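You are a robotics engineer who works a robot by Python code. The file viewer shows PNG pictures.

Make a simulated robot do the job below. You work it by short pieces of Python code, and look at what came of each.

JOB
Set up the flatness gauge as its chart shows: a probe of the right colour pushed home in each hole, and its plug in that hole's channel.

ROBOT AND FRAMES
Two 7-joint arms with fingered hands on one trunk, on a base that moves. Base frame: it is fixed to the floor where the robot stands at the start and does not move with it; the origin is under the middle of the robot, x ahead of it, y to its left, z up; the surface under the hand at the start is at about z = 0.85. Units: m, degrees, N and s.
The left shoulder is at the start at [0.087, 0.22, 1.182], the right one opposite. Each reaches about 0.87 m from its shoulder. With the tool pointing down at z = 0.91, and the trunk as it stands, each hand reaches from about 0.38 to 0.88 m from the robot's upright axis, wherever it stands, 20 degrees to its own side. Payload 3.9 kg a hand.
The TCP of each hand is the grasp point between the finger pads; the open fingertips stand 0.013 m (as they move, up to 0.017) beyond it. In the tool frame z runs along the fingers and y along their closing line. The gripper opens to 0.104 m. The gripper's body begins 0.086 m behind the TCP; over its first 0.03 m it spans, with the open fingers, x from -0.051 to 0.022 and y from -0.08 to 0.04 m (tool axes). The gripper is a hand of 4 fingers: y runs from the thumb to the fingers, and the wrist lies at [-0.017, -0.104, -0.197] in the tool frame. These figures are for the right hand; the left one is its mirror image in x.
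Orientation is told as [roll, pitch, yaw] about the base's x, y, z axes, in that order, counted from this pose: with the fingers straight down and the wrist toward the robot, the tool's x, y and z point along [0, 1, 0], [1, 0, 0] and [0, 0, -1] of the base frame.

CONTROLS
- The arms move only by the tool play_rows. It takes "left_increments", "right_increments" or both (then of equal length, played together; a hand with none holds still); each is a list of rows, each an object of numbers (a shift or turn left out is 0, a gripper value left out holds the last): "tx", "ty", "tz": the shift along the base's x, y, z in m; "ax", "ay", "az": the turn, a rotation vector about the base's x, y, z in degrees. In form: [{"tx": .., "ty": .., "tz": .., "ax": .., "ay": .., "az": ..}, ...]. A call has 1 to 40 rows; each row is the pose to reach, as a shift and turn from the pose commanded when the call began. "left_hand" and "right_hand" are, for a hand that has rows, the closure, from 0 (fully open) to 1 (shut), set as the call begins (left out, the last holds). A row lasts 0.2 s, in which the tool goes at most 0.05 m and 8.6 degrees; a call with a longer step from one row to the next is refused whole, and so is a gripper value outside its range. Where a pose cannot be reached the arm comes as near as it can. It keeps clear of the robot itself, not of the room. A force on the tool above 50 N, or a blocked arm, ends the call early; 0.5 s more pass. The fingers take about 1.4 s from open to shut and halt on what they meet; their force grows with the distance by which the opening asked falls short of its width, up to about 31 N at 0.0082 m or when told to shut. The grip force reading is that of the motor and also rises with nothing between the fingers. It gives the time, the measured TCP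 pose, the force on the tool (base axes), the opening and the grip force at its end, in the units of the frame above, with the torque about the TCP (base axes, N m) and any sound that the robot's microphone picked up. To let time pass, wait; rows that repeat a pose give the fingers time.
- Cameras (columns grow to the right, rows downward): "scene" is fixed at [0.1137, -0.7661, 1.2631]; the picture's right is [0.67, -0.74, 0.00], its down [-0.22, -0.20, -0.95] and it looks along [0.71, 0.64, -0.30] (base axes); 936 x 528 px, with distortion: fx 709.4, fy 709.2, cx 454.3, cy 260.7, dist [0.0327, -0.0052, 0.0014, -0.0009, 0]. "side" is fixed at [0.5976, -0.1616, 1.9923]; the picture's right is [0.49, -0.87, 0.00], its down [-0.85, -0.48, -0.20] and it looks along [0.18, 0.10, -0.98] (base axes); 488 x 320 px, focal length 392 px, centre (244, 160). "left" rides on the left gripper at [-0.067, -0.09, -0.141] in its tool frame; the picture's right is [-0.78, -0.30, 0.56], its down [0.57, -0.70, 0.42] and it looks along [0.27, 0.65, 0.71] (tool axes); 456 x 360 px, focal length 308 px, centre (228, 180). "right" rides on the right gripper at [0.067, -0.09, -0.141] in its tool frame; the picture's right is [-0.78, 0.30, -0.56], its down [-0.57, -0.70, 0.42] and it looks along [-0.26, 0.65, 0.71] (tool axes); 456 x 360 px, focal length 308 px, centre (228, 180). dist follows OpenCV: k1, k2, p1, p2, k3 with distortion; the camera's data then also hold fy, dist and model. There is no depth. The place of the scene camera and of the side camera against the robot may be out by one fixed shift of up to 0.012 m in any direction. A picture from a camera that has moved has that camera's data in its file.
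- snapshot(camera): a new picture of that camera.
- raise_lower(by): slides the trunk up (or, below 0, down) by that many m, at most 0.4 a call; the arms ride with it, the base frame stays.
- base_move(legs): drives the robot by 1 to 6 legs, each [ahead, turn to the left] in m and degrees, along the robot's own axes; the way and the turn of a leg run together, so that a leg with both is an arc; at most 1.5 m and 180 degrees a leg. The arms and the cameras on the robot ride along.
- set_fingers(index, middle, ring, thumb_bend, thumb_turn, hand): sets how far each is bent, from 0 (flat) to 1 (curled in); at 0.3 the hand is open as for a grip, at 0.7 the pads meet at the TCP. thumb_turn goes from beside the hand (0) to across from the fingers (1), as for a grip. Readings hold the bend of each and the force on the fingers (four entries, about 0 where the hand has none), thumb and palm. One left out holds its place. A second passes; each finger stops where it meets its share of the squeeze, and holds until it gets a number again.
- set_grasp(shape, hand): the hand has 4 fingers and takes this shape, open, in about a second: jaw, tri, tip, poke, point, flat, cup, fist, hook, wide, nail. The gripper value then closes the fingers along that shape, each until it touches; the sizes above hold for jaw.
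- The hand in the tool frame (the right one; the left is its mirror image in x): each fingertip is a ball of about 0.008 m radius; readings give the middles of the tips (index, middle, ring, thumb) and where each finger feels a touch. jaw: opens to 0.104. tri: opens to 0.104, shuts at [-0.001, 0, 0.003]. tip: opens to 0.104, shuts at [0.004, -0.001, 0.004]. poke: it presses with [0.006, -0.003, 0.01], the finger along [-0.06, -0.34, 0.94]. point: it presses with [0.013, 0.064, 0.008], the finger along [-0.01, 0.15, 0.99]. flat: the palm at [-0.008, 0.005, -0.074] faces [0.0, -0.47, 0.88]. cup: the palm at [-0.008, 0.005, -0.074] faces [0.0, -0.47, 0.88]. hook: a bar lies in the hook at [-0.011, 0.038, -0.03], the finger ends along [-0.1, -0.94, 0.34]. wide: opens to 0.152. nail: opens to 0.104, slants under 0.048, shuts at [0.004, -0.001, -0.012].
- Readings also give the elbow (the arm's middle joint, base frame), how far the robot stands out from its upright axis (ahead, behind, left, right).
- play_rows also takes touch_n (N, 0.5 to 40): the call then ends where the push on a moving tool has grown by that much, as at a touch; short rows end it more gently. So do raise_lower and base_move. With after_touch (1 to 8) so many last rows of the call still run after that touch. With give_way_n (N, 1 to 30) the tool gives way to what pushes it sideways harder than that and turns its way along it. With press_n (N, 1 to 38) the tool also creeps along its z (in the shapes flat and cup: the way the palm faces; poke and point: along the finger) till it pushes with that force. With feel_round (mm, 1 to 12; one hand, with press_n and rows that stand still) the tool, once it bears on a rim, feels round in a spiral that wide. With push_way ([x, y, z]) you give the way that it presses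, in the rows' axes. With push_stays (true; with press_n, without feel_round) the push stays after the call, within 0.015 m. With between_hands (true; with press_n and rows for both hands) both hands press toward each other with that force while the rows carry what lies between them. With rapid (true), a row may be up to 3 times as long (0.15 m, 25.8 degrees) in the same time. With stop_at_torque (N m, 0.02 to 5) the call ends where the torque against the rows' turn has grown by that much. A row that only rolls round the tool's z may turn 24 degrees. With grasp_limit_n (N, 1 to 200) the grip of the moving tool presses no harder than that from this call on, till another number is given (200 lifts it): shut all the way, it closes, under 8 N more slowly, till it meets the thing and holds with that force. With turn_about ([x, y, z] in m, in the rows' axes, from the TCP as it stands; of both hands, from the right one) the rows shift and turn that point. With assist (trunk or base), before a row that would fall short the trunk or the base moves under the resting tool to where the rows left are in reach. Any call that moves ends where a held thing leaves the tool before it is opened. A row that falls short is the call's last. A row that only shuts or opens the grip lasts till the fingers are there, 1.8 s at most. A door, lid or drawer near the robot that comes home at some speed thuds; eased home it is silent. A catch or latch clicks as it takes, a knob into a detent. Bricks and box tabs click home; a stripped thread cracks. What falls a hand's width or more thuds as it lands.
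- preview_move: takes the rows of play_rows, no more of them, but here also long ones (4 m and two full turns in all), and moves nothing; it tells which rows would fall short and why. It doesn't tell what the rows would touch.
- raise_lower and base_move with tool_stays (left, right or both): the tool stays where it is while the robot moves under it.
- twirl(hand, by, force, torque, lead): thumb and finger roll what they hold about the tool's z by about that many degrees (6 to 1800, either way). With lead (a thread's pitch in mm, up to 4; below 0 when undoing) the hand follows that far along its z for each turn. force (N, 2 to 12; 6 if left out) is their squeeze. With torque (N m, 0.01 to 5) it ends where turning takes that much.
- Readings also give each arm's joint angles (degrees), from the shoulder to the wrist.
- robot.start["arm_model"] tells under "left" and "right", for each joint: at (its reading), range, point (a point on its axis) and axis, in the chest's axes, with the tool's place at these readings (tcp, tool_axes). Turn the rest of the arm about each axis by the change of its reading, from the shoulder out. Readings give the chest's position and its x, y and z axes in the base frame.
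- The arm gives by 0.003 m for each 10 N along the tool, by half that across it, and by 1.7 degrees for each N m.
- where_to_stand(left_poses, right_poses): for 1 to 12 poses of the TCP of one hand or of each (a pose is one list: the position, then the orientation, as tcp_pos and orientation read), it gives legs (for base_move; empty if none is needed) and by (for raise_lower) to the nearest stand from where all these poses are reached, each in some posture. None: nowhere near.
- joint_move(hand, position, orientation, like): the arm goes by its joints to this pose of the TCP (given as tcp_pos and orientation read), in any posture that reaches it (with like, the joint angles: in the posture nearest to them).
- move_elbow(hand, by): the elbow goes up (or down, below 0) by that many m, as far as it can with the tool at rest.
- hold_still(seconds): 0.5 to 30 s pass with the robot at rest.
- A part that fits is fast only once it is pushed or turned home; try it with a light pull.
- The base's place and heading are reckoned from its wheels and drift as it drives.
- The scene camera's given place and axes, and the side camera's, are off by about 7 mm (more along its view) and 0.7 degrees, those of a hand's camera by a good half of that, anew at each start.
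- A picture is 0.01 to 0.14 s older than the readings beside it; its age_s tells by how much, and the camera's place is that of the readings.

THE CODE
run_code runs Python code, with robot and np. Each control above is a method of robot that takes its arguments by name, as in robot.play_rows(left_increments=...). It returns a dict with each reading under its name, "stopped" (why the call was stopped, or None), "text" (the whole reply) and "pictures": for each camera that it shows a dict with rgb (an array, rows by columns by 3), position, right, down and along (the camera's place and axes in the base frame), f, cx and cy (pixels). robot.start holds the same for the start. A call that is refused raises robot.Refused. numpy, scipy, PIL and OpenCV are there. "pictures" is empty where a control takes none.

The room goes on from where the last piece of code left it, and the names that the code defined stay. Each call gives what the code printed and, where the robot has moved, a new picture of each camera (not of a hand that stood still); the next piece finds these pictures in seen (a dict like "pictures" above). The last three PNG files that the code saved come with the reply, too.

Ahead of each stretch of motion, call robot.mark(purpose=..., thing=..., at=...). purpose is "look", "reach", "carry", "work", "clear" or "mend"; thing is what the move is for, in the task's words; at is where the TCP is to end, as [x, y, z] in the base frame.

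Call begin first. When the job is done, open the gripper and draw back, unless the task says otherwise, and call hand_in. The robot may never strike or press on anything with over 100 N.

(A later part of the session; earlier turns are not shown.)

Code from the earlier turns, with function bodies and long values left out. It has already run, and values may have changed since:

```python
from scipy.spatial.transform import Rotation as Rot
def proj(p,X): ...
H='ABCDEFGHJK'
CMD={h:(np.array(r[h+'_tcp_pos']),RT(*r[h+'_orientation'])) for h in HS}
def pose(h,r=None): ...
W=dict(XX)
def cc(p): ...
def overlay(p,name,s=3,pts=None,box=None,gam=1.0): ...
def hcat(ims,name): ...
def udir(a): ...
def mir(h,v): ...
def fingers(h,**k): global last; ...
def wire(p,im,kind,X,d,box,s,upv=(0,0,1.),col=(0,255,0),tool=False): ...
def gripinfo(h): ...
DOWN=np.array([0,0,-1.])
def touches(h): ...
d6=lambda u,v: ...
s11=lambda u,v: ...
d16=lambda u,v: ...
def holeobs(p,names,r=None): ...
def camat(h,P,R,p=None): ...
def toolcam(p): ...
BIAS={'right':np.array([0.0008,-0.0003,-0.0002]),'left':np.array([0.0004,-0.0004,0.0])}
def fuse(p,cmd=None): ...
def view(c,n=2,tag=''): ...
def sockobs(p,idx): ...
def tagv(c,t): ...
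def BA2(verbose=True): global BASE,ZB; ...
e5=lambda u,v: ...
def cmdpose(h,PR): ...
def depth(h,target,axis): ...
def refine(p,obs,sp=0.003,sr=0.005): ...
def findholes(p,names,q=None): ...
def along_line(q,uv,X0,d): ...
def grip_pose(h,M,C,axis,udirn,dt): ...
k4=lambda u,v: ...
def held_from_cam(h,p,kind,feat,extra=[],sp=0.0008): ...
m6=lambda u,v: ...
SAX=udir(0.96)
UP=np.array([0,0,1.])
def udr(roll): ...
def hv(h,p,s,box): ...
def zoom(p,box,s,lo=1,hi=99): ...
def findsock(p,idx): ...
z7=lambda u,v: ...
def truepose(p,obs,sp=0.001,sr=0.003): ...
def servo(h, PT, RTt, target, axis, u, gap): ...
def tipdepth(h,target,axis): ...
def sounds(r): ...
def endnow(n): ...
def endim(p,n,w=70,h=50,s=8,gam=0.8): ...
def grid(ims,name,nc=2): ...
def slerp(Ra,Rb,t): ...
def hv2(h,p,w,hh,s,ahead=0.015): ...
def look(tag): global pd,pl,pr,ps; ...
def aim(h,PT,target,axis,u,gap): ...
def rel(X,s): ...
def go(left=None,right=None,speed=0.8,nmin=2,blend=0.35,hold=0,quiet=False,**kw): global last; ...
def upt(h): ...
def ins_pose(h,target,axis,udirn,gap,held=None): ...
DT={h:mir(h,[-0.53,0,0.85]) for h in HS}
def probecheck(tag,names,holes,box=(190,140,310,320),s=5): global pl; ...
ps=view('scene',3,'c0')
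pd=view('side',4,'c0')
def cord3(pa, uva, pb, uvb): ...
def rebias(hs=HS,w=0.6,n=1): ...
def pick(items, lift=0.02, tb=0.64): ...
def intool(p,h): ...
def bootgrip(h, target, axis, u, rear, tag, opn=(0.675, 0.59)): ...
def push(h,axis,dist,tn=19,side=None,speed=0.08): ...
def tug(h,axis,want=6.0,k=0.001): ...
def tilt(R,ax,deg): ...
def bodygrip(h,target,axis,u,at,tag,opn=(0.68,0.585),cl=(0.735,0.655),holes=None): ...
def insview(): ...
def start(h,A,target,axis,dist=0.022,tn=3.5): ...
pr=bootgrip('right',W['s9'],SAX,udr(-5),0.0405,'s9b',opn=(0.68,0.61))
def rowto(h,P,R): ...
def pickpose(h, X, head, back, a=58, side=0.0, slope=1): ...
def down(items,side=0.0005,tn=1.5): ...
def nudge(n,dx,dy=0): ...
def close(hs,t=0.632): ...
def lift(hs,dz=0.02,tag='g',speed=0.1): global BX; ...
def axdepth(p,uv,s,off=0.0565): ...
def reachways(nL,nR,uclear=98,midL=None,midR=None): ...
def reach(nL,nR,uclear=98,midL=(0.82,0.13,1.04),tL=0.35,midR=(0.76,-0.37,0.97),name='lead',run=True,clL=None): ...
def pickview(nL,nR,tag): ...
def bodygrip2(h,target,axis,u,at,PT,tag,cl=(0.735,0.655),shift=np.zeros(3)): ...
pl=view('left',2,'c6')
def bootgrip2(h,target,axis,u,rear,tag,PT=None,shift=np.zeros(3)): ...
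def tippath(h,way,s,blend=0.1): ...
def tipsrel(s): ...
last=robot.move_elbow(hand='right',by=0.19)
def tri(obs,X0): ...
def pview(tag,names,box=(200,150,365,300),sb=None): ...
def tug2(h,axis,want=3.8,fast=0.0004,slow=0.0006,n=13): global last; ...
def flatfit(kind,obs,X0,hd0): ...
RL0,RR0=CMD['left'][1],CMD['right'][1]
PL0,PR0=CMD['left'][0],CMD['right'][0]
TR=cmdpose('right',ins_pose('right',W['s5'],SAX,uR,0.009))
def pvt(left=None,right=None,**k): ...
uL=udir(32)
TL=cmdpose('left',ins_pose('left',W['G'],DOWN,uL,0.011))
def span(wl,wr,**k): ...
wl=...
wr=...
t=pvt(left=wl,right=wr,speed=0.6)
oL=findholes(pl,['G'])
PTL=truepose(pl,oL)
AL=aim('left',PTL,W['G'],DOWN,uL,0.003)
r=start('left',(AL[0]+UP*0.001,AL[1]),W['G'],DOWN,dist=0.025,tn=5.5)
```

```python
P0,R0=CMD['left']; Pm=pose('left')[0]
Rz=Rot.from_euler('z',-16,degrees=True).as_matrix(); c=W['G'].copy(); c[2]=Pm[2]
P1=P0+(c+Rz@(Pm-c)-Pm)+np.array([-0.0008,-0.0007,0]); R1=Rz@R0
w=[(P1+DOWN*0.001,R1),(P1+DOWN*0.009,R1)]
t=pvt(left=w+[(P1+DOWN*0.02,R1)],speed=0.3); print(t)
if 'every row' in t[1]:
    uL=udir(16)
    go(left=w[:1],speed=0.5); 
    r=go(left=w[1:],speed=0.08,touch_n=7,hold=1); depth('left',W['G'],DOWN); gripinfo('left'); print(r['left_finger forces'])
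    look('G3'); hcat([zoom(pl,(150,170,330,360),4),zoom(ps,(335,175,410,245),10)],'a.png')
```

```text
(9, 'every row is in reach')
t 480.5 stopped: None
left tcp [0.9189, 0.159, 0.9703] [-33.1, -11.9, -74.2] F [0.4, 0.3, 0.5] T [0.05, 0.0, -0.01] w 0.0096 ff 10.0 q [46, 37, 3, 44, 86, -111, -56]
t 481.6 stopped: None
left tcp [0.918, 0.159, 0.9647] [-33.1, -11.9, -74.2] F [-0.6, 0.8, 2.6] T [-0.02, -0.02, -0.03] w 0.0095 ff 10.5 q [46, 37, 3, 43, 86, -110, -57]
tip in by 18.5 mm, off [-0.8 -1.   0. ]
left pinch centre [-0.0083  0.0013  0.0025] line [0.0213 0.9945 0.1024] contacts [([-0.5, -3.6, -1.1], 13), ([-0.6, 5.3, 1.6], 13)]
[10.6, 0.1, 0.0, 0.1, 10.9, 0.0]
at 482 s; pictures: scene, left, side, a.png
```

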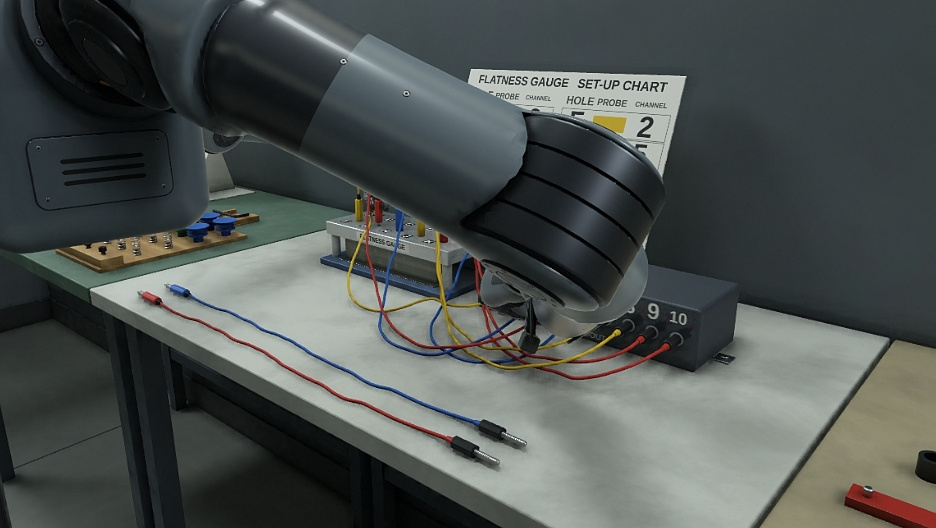

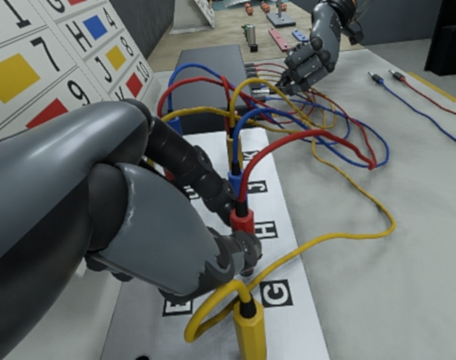

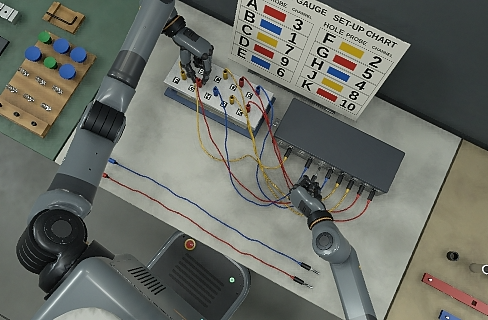

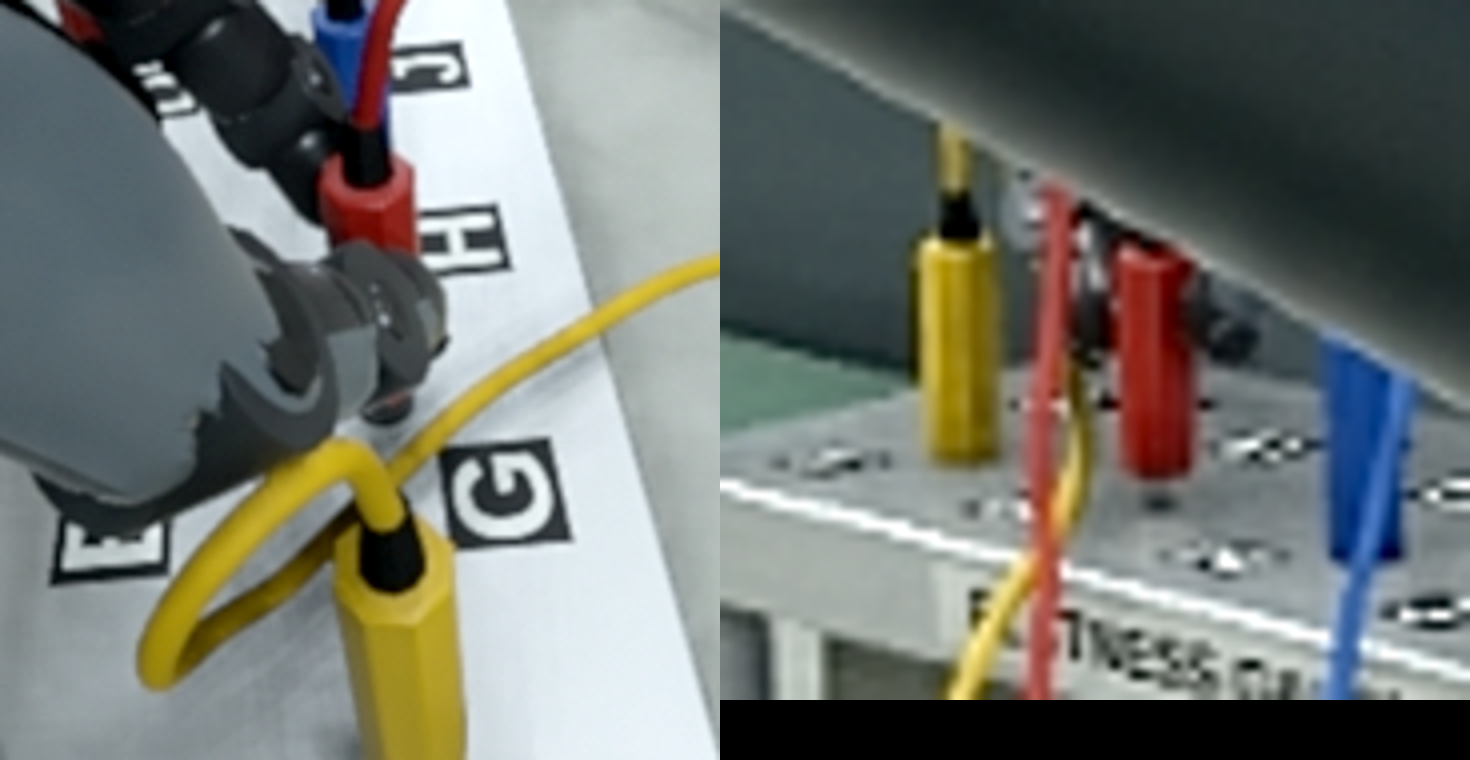

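```python
r=push('left',DOWN,0.017,tn=12,side=-uL*0.0012); depth('left',W['G'],DOWN); print(r['left_bend'],r['left_wrist_torque'])
look('G4'); hcat([zoom(pl,(150,170,330,360),4),zoom(ps,(335,175,410,245),10)],'a.png')
```

```text
t 483.2 stopped: stopped in row 5 (left hand): the force on the tool changed by as much as was asked; the commanded pose now lies on the row's line, as far along as the tool got
left tcp [0.9189, 0.1559, 0.958] [-33.1, -11.8, -74.3] F [1.8, -5.2, -0.8] T [0.04, 0.0, 0.0] w 0.0229 ff 2.5 q [46, 36, 3, 42, 85, -110, -58]
[4.7, 0.1, 0.0, 0.0, 0.5, 0.0] cmd [-1.  -0.3 -4.8] moved [ 0.9 -3.1 -6.7]
left pinch centre [-0.0043 -0.0118  0.0035] line [-0.1466  0.9859 -0.0809] contacts [([-2.5, -4.9, 0.1], 36), ([-5.4, -12.9, -26.4], 71)]
tip in by 25.2 mm, off [ 0.1 -4.   0. ]
[0.71, 1.0, 1.0, 0.59, 0.99] [0.04, 0.0, 0.0]
at 483 s; pictures: scene, left, side, a.png
```

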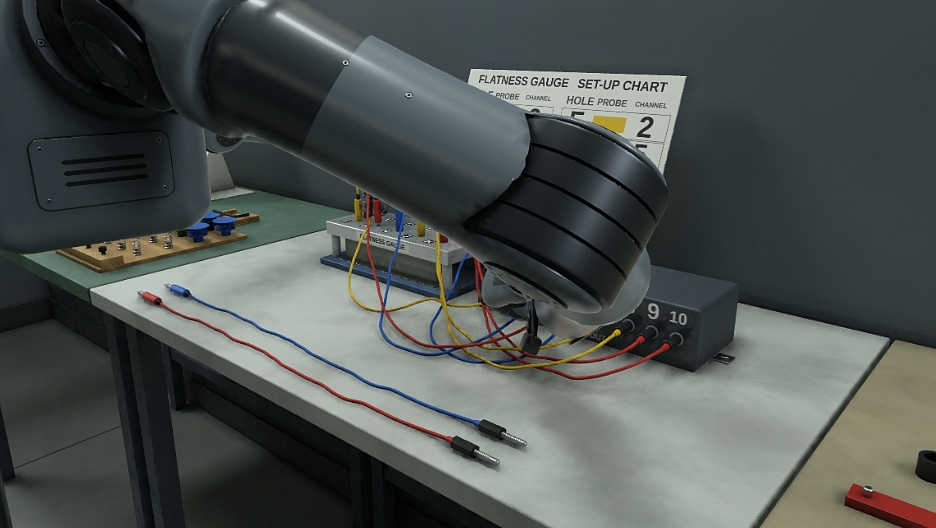

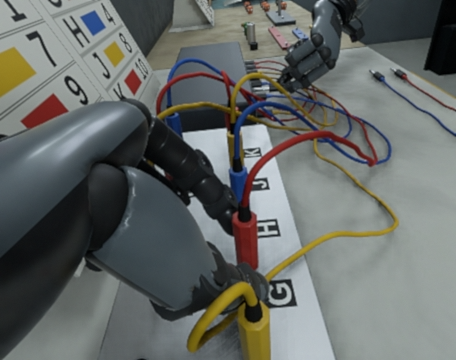

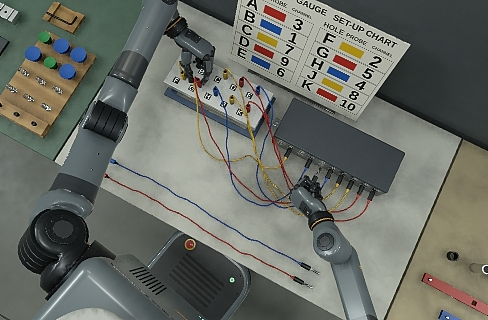

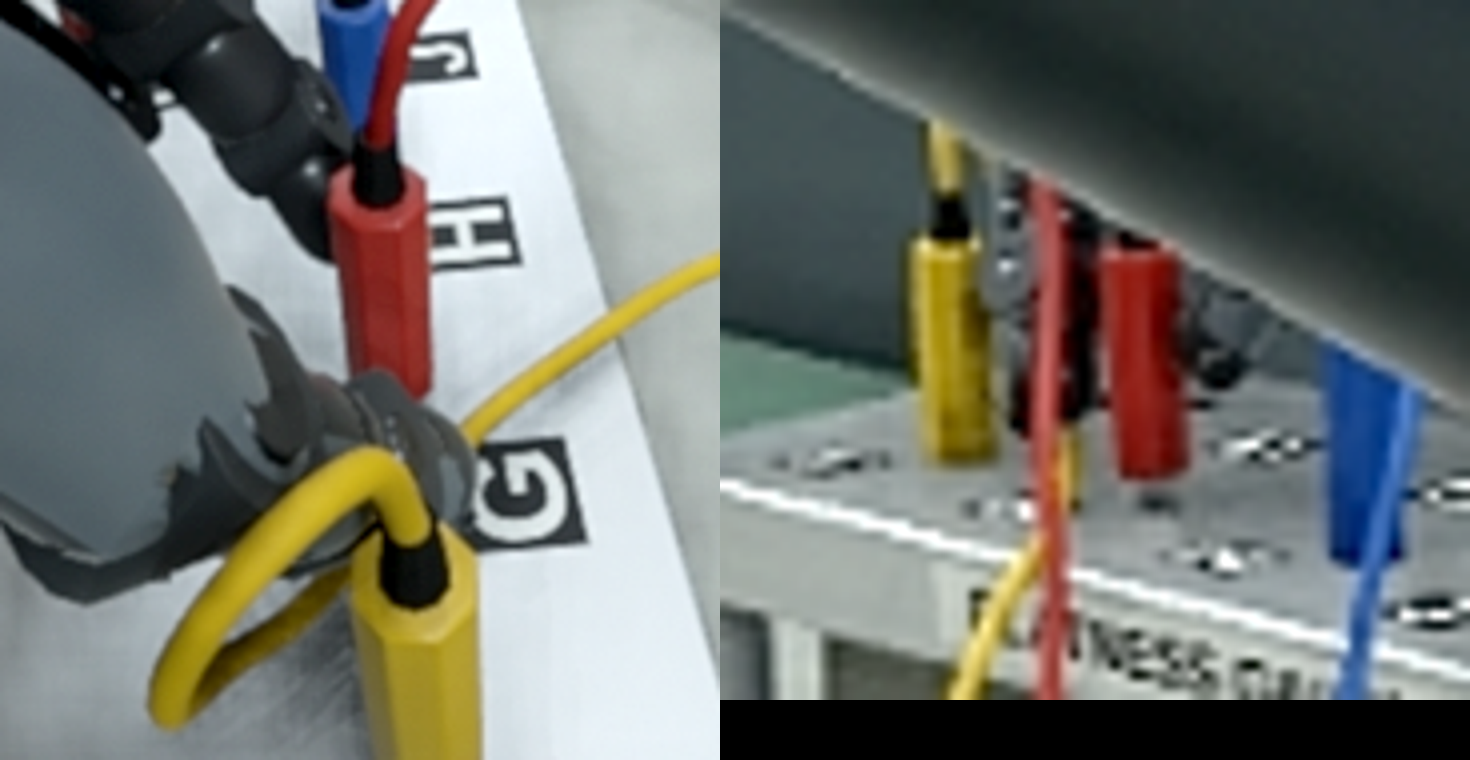

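```python
robot.mark(purpose='mend',thing='red probe in hole G',at=[float(x) for x in pose('left')[0]+UP*0.008])
fingers('left',index=0.68,thumb_bend=0.595,thumb_turn=0.95); rebias(('left',),0.7); touches('left')
look('G5'); box=(170,150,310,360); im=overlay(pl,None,4,pts={k:W[k] for k in H},box=box,gam=0.7)
for n in 'GHF': wire(pl,im,'probe',W[n]+UP*0.02,DOWN,box,4,upv=(1,0,0))
sb=(345,180,410,240); im2=overlay(ps,None,13,pts={k:W[k] for k in H},box=sb,gam=0.7)
for n in 'GHF': wire(ps,im2,'probe',W[n]+UP*0.02,DOWN,sb,13,upv=(1,0,0))
hcat([im,im2],'a.png')
```

```text
left w 0.0203 ff 2.3 bend [0.7, 1.0, 1.0, 0.6, 0.96] F [1.3, -4.4, 2.4] stopped None
left index [0.9134 0.1453 0.9638] thumb [0.9042 0.1795 0.9552] tool [-0.0068  0.0092  0.0023] [-0.0057 -0.0272  0.003 ] forces [2.7, 0.0, 0.1, 0.0, 1.2, 0.1] {'left_touch': [[-0.0088, 0.0022, 0.0031], None, None, [-0.0059, -0.0448, -0.0216]]}
left err-bias [ 0.1 -2.7  2.1]
left touch world [[0.9094, 0.1514, 0.9628], None, None, [0.9112, 0.2038, 0.9719]]
at 484 s; pictures: scene, side, a.png
```

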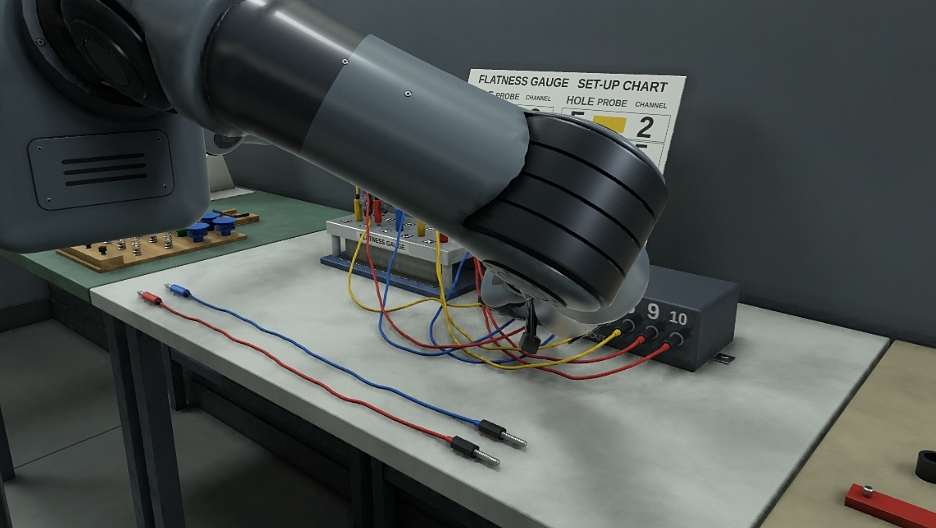

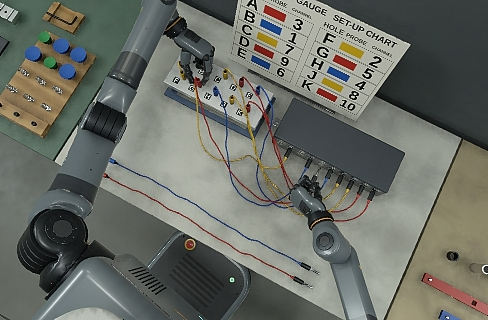

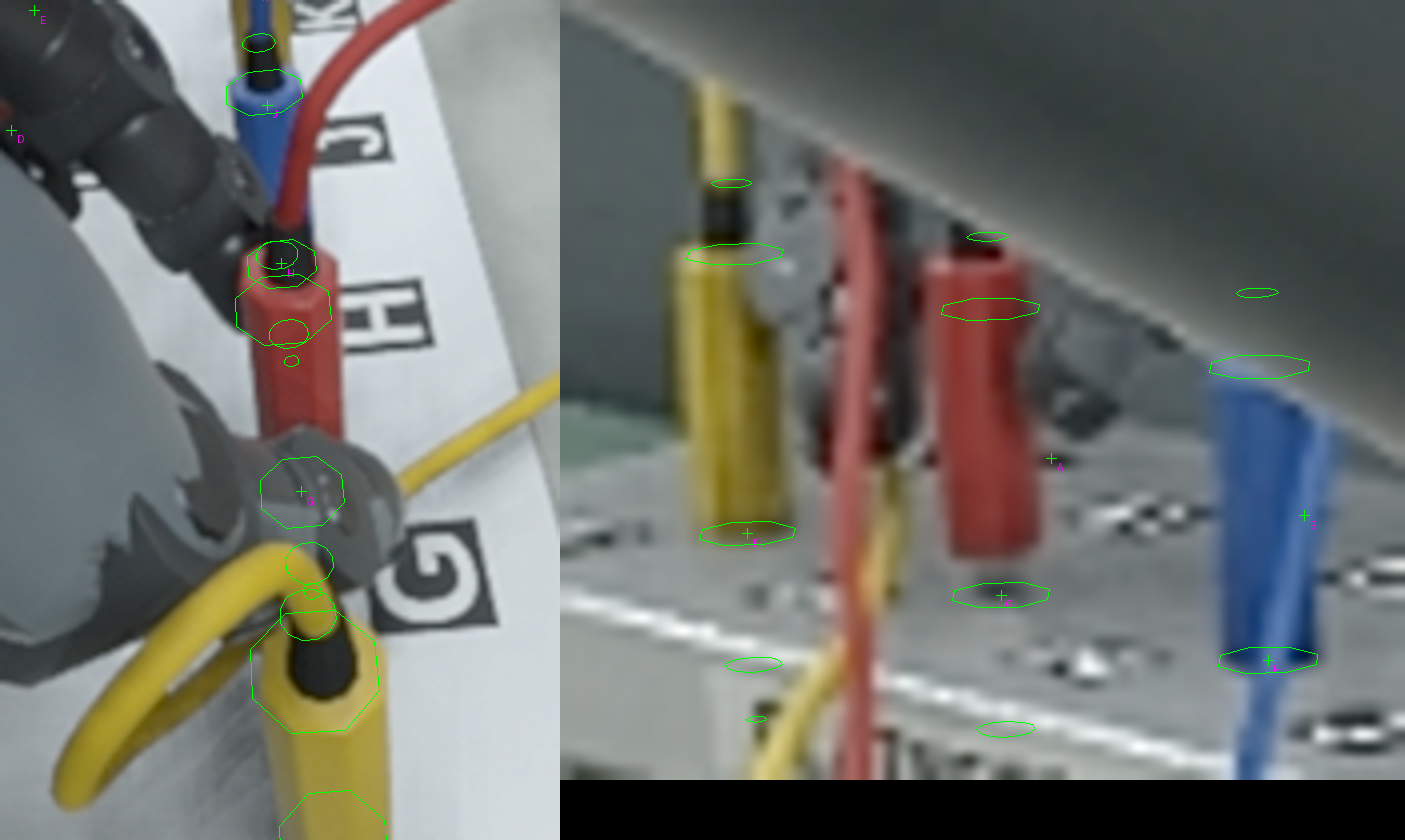

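```python
BIAS['left']=BIAS['left']+np.array([0,0.0019,-0.0010])
Pb,Rb=grip_pose('left',mir('left',[0.0072,-0.0055,0.003]),W['G']+UP*0.0385,DOWN,uL,DT['left'])
print(np.round(1000*(Pb-CMD['left'][0]),1),pvt(left=[(Pb,Rb),(Pb+DOWN*0.02,Rb)],speed=0.3))
go(left=[(Pb,Rb)],speed=0.35); rebias(('left',),0.8); touches('left')
def tipsh(n):
    P,R=pose('left'); uu=uL; sd=np.cross(uu,DOWN)
    for i in (0,3):
        e=P+R@np.array(last['left_fingertips'][i])-W[n]; print(i,'height,side,u',np.round(1000*np.array([e[2],e@sd,e@uu]),1))
tipsh('G')
look('G6'); box=(170,150,310,360); im=overlay(pl,None,4,pts={k:W[k] for k in H},box=box,gam=0.7)
for n in 'GHF': wire(pl,im,'probe',W[n]+UP*(0.026 if n=='G' else 0.02),DOWN,box,4,upv=(1,0,0))
im.save('a.png')
```

```text
[ 0.7 -4.7  8.7] (7, 'every row is in reach')
t 486.3 stopped: None
left tcp [0.9184, 0.1537, 0.966] [-32.4, -0.2, -74.5] F [-0.7, 0.5, -0.7] T [0.02, 0.02, 0.01] w 0.0194 ff 0.0 q [45, 38, -4, 51, 83, -109, -48]
left err-bias [ 0.   0.1 -1.2]
left touch world []
0 height,side,u [ 37.4 -16.6  -0.9]
3 height,side,u [36.3 18.7  0.2]
at 486 s; pictures: scene, left, side, a.png
```

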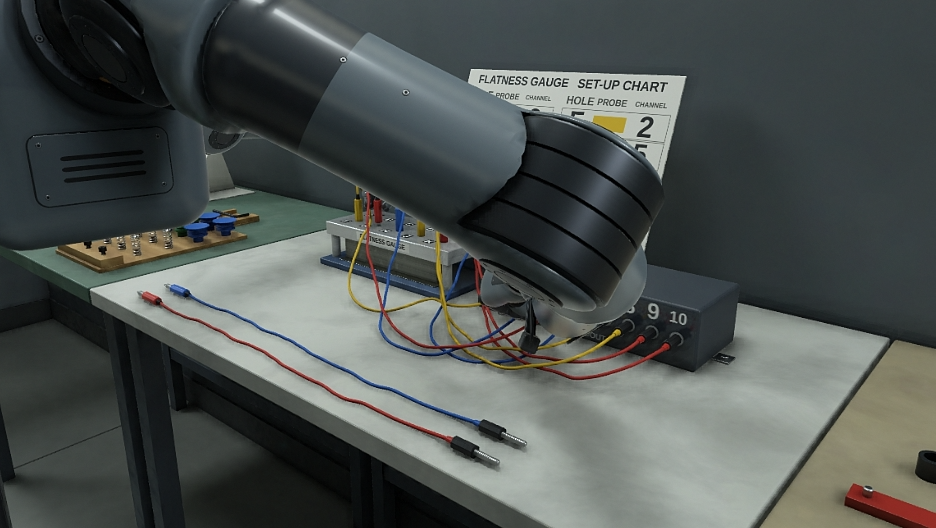

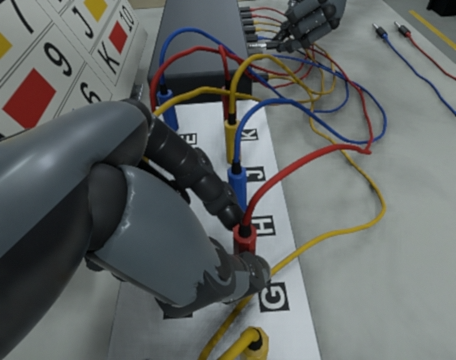

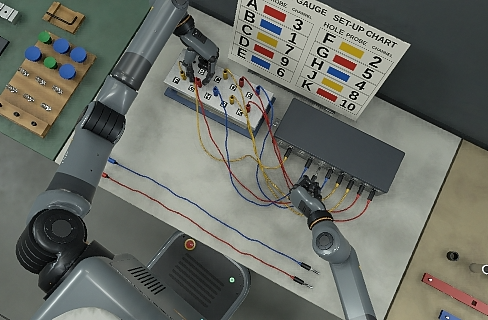

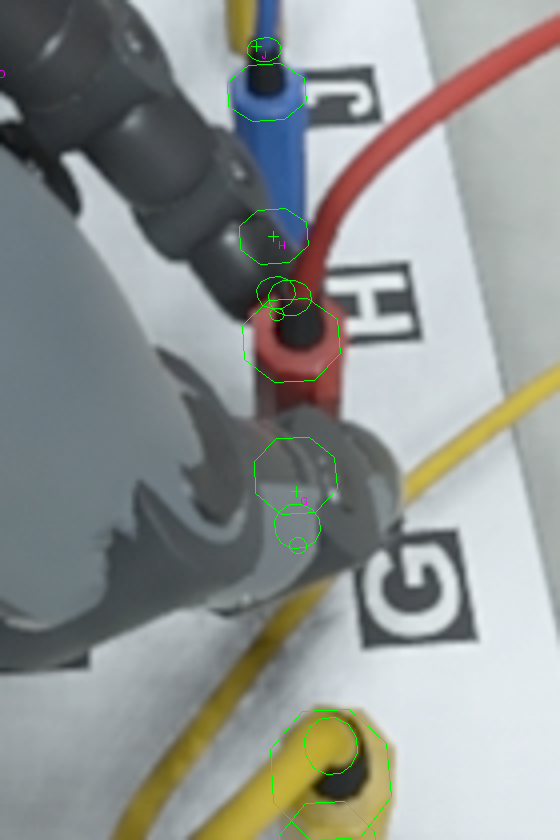

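```python
robot.mark(purpose='work',thing='red probe into hole G',at=[float(x) for x in pose('left')[0]+DOWN*0.007])
fingers('left',index=0.735,thumb_bend=0.655); gripinfo('left'); tipsh('G')
if last['left_grip_width']>0.008 and last['left_finger_force']>9:
    r=push('left',DOWN,0.02,tn=15,side=-uL*0.0012+np.array(last['left_wrist_force'])*np.array([1,1,0])*0.0004); tipsh('G'); touches('left'); print(r['left_bend'])
def gview(tag):
    look(tag); box=(170,150,310,360); im=overlay(pl,None,4,pts={k:W[k] for k in H},box=box,gam=0.7)
    for n in 'GHF': wire(pl,im,'probe',W[n]+UP*0.02,DOWN,box,4,upv=(1,0,0))
    sb=(345,180,410,240); im2=overlay(ps,None,13,pts={k:W[k] for k in H},box=sb,gam=0.7)
    for n in 'GHF': wire(ps,im2,'probe',W[n]+UP*0.02,DOWN,sb,13,upv=(1,0,0))
    hcat([im,im2],'a.png')
gview('G7')
```

```text
left w 0.0093 ff 14.2 bend [0.71, 1.0, 1.0, 0.67, 0.97] F [0.7, 1.5, 1.0] stopped None
left index [0.9128 0.1471 0.9677] thumb [0.9067 0.1694 0.9669] tool [-0.0069  0.0049  0.0027] [-0.0064 -0.0182  0.0033] forces [13.5, 0.1, 0.1, 0.0, 14.4, 0.1] {'left_touch': [[-0.008, 0.0009, 0.0027], None, None, [-0.007, -0.0133, 0.0046]]}
left pinch centre [-0.0066 -0.0067  0.003 ] line [-0.0216  0.9994 -0.026 ] contacts [([-1.1, -4.0, 0.0], 17), ([-0.6, 4.9, 1.3], 17)]
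0 height,side,u [ 37.7 -10.1   0.6]
3 height,side,u [36.9 13.   0.9]
t 489.4 stopped: None
left tcp [0.9178, 0.1533, 0.9489] [-32.3, -0.3, -74.6] F [1.1, -1.7, 6.8] T [0.07, 0.06, 0.02] w 0.0094 ff 14.0 q [46, 37, -5, 48, 82, -108, -51]
  | heard: snap
[15.2, 0.0, 0.1, 0.1, 12.7, 0.0] cmd [ -0.9   0.3 -20. ] moved [ -0.7  -0.5 -17.4]
left pinch centre [-0.0061 -0.0075  0.0016] line [-0.0537  0.9918 -0.1157] contacts [([-1.6, -4.4, 1.1], 24), ([0.2, 5.2, 0.1], 9)]
0 height,side,u [ 22.4 -10.    1.2]
3 height,side,u [19.2 14.   1. ]
left touch world [[0.9103, 0.1512, 0.9523], None, None, [0.9081, 0.1655, 0.949]]
[0.72, 1.0, 1.0, 0.63, 0.98]
at 489 s; pictures: scene, left, side, a.png
```

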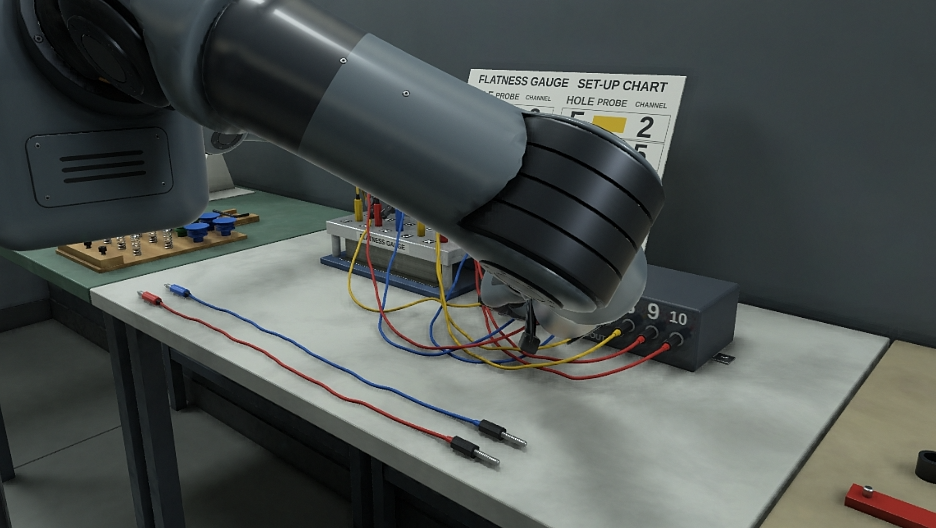

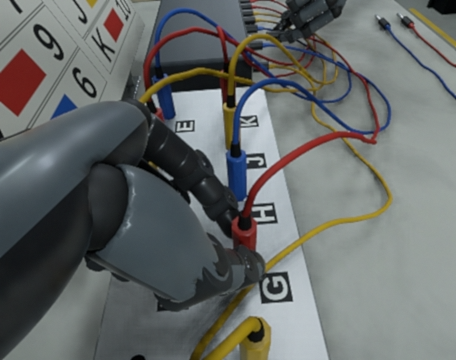

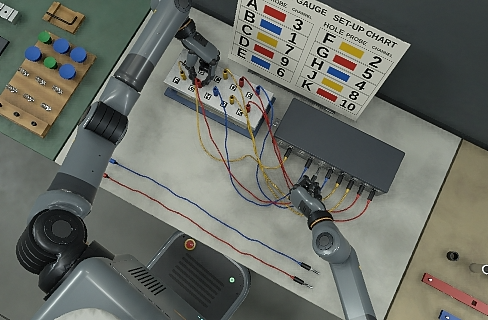

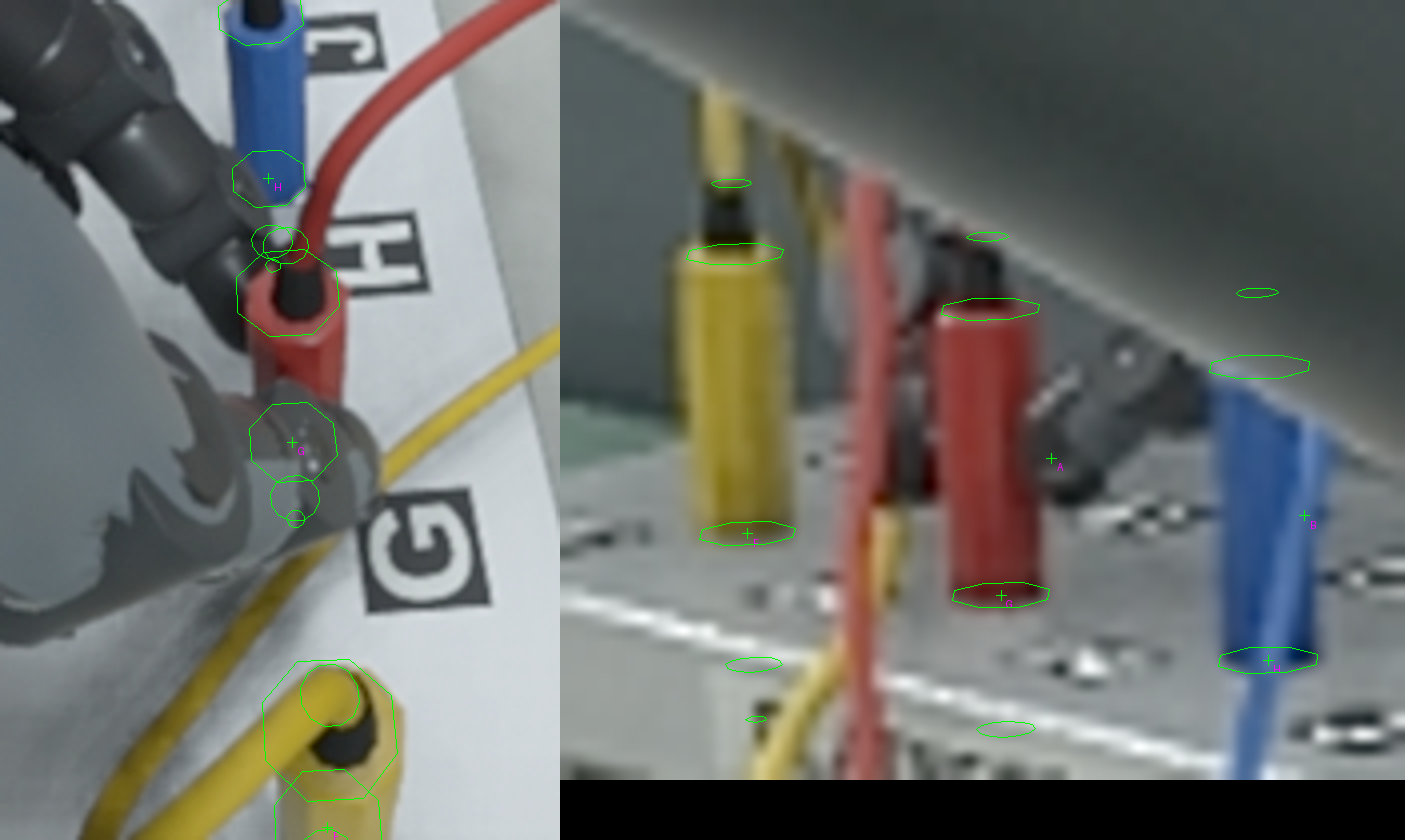

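```python
r=tug2('left',DOWN,want=3.8,fast=0.0004); tipsh('G'); print(r['left_bend']); gview('G8')
```

```text
t 492.4 stopped: None
left tcp [0.9184, 0.1534, 0.9525] [-32.4, -0.2, -74.5] F [-0.2, -1.5, -2.4] T [0.04, -0.04, 0.02] w 0.0095 ff 10.9 q [45, 37, -4, 49, 82, -108, -50]
push was 6.8 moved [0.6 0.1 3.6] [11.8, 0.0, 0.0, 0.0, 10.5, 0.0]
left pinch centre [-0.0054 -0.0073  0.0022] line [-0.1292  0.9809 -0.1453] contacts [([-1.0, -4.8, 0.4], 19), ([-0.9, 6.5, 0.6], 14)]
0 height,side,u [ 25.9 -10.5   1.5]
3 height,side,u [21.1 13.8  2.5]
[0.72, 1.0, 1.0, 0.64, 0.99]
at 492 s; pictures: scene, side, a.png
```

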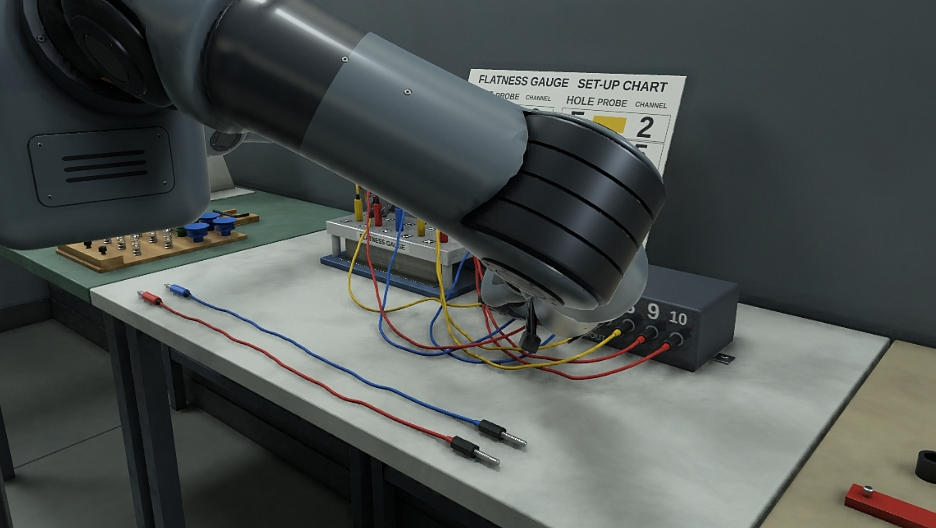

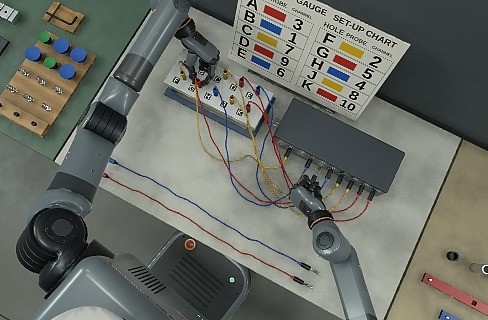

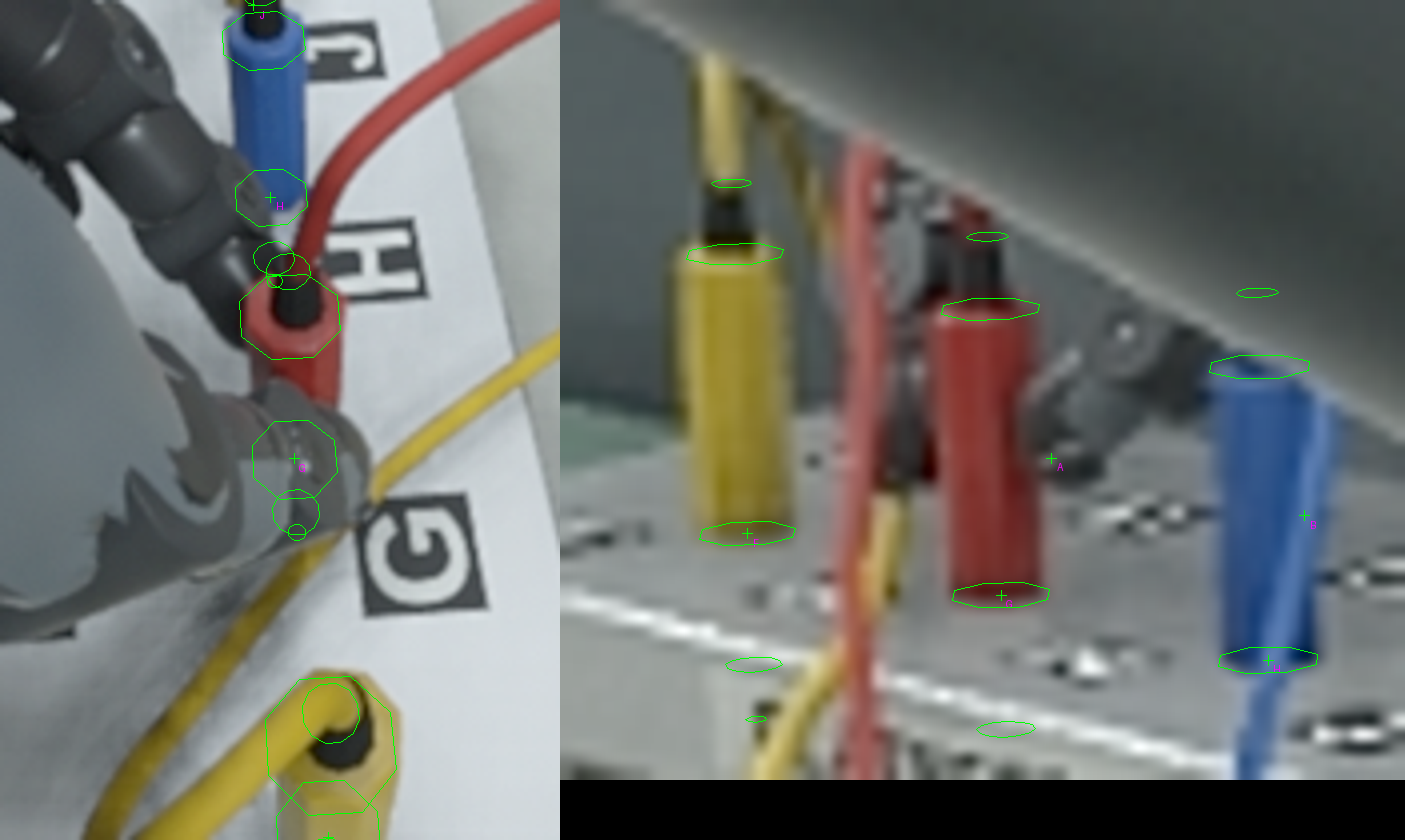

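```python
r=tug2('left',DOWN,want=1.8,slow=0.0007,n=7); tipsh('G'); print(r['left_bend'])
if r['stopped'] or r['left_wrist_force'][2]<-3:
    robot.mark(purpose='clear',thing='red probe in hole G',at=[float(x) for x in pose('left')[0]])
    fingers('left',index=0.68,thumb_bend=0.605,thumb_turn=0.95); rebias(w=0.7); touches('left'); tipsh('G')
gview('G9'); gripinfo('right')
grid([zoom(pr,(185,215,240,310),8),zoom(pd,(300,155,335,190),16),zoom(pl,(235,10,305,70),10)],'b.png',3)
```

```text
t 494.0 stopped: None
left tcp [0.9181, 0.1523, 0.9605] [-32.3, -0.2, -74.5] F [-0.8, 0.6, -0.1] T [0.05, -0.01, 0.02] w 0.0095 ff 11.5 q [45, 37, -4, 50, 82, -108, -49]
push was -2.4 moved [-0.3 -1.1  8. ] [10.7, 0.1, 0.0, 0.0, 11.9, 0.0]
left pinch centre [-0.0054 -0.0073  0.0022] line [-0.1292  0.9809 -0.1453] contacts [([-0.6, -5.1, -0.1], 17), ([-0.8, 5.4, 0.0], 8)]
0 height,side,u [ 33.9 -11.5   0.9]
3 height,side,u [29.1 12.8  1.9]
[0.72, 1.0, 1.0, 0.64, 0.99]
right pinch centre [ 0.007  -0.005   0.0026] line [0.     0.9984 0.0573] contacts [([0.8, -5.5, 0.3], 10), ([-0.3, 6.5, 1.0], 6)]
at 494 s; pictures: scene, left, side, a.png
```

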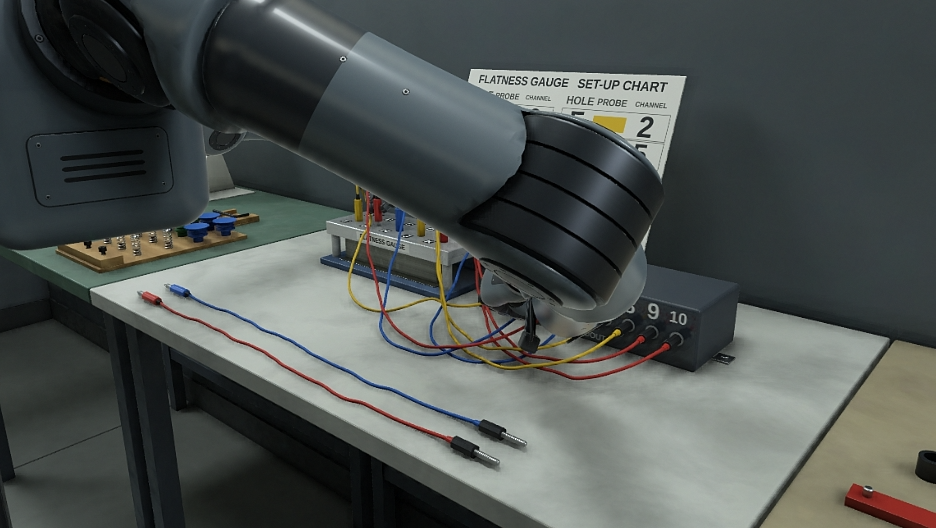

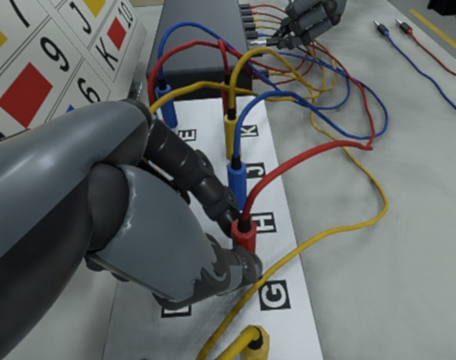

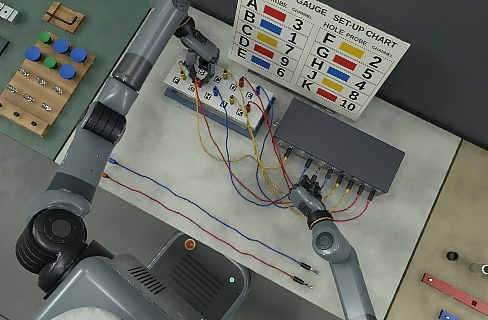

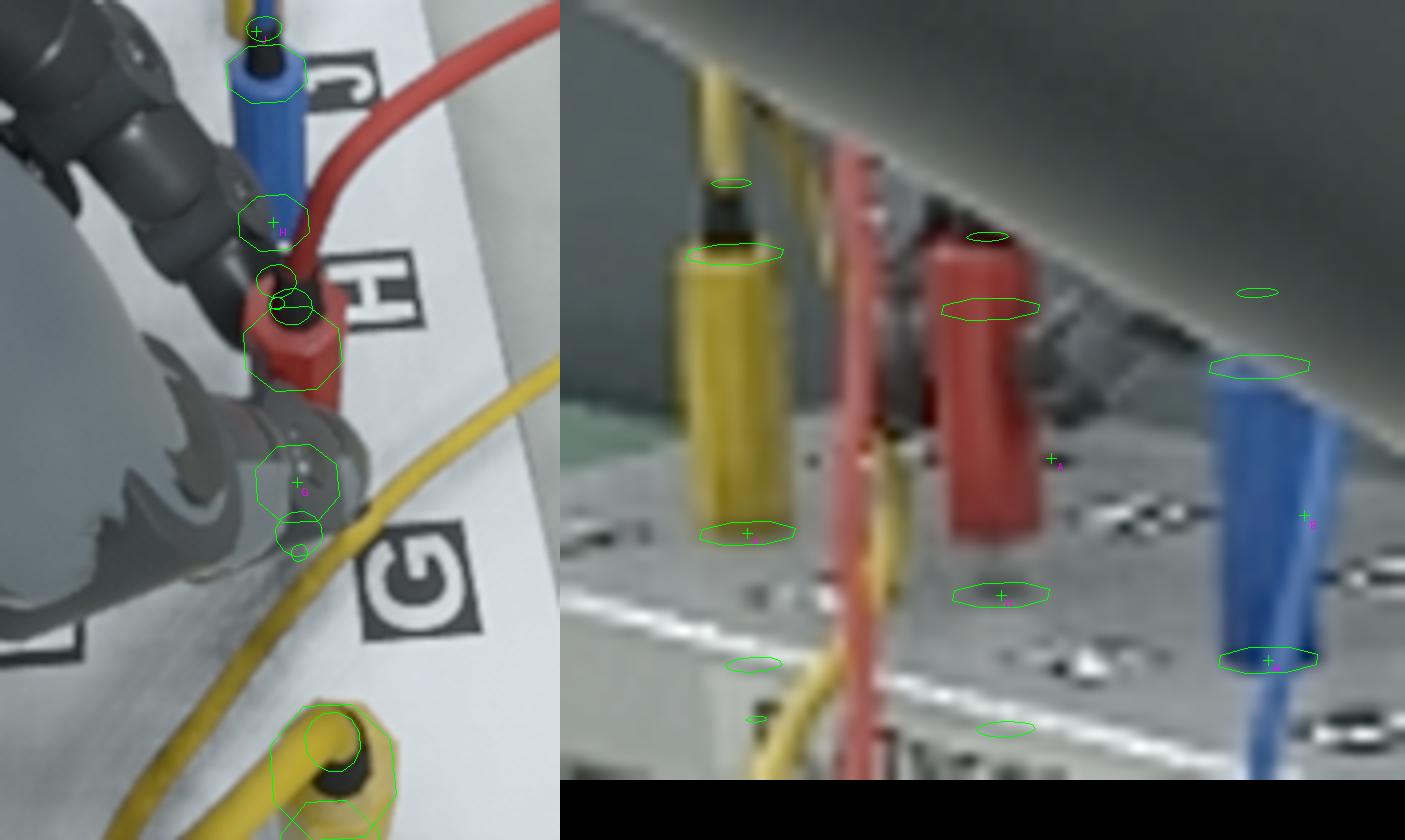

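```python
rebias(('left',),0.5)
P0,R0=CMD['left']
robot.mark(purpose='mend',thing='red probe in hole G',at=[float(x) for x in pose('left')[0]+UP*0.02])
r=go(left=[(P0+UP*0.0205,R0)],speed=0.2); gripinfo('left'); tipsh('G'); rebias(('left',),0.5)
look('G10'); hcat([zoom(pl,(215,200,275,310),8),zoom(ps,(355,185,400,235),16)],'a.png')
```

```text
left err-bias [ 0.1 -0.  -0.8]
t 496.1 stopped: None
left tcp [0.917, 0.1532, 0.9812] [-32.4, -0.4, -74.6] F [0.3, 0.0, -0.6] T [0.0, 0.0, 0.0] w 0.0095 ff 12.2 q [45, 41, -8, 54, 89, -108, -45]
  | heard: pop
left pinch centre [-0.005  -0.0072  0.0022] line [-0.1848  0.9669 -0.1762] contacts [([0.4, -4.2, 0.2], 9), ([-2.5, 4.1, 0.0], 23)]
0 height,side,u [54.9 -9.4  0.2]
3 height,side,u [49.  13.1  1.9]
left err-bias [-1.   0.9 -0.2]
at 496 s; pictures: scene, left, side, a.png
```

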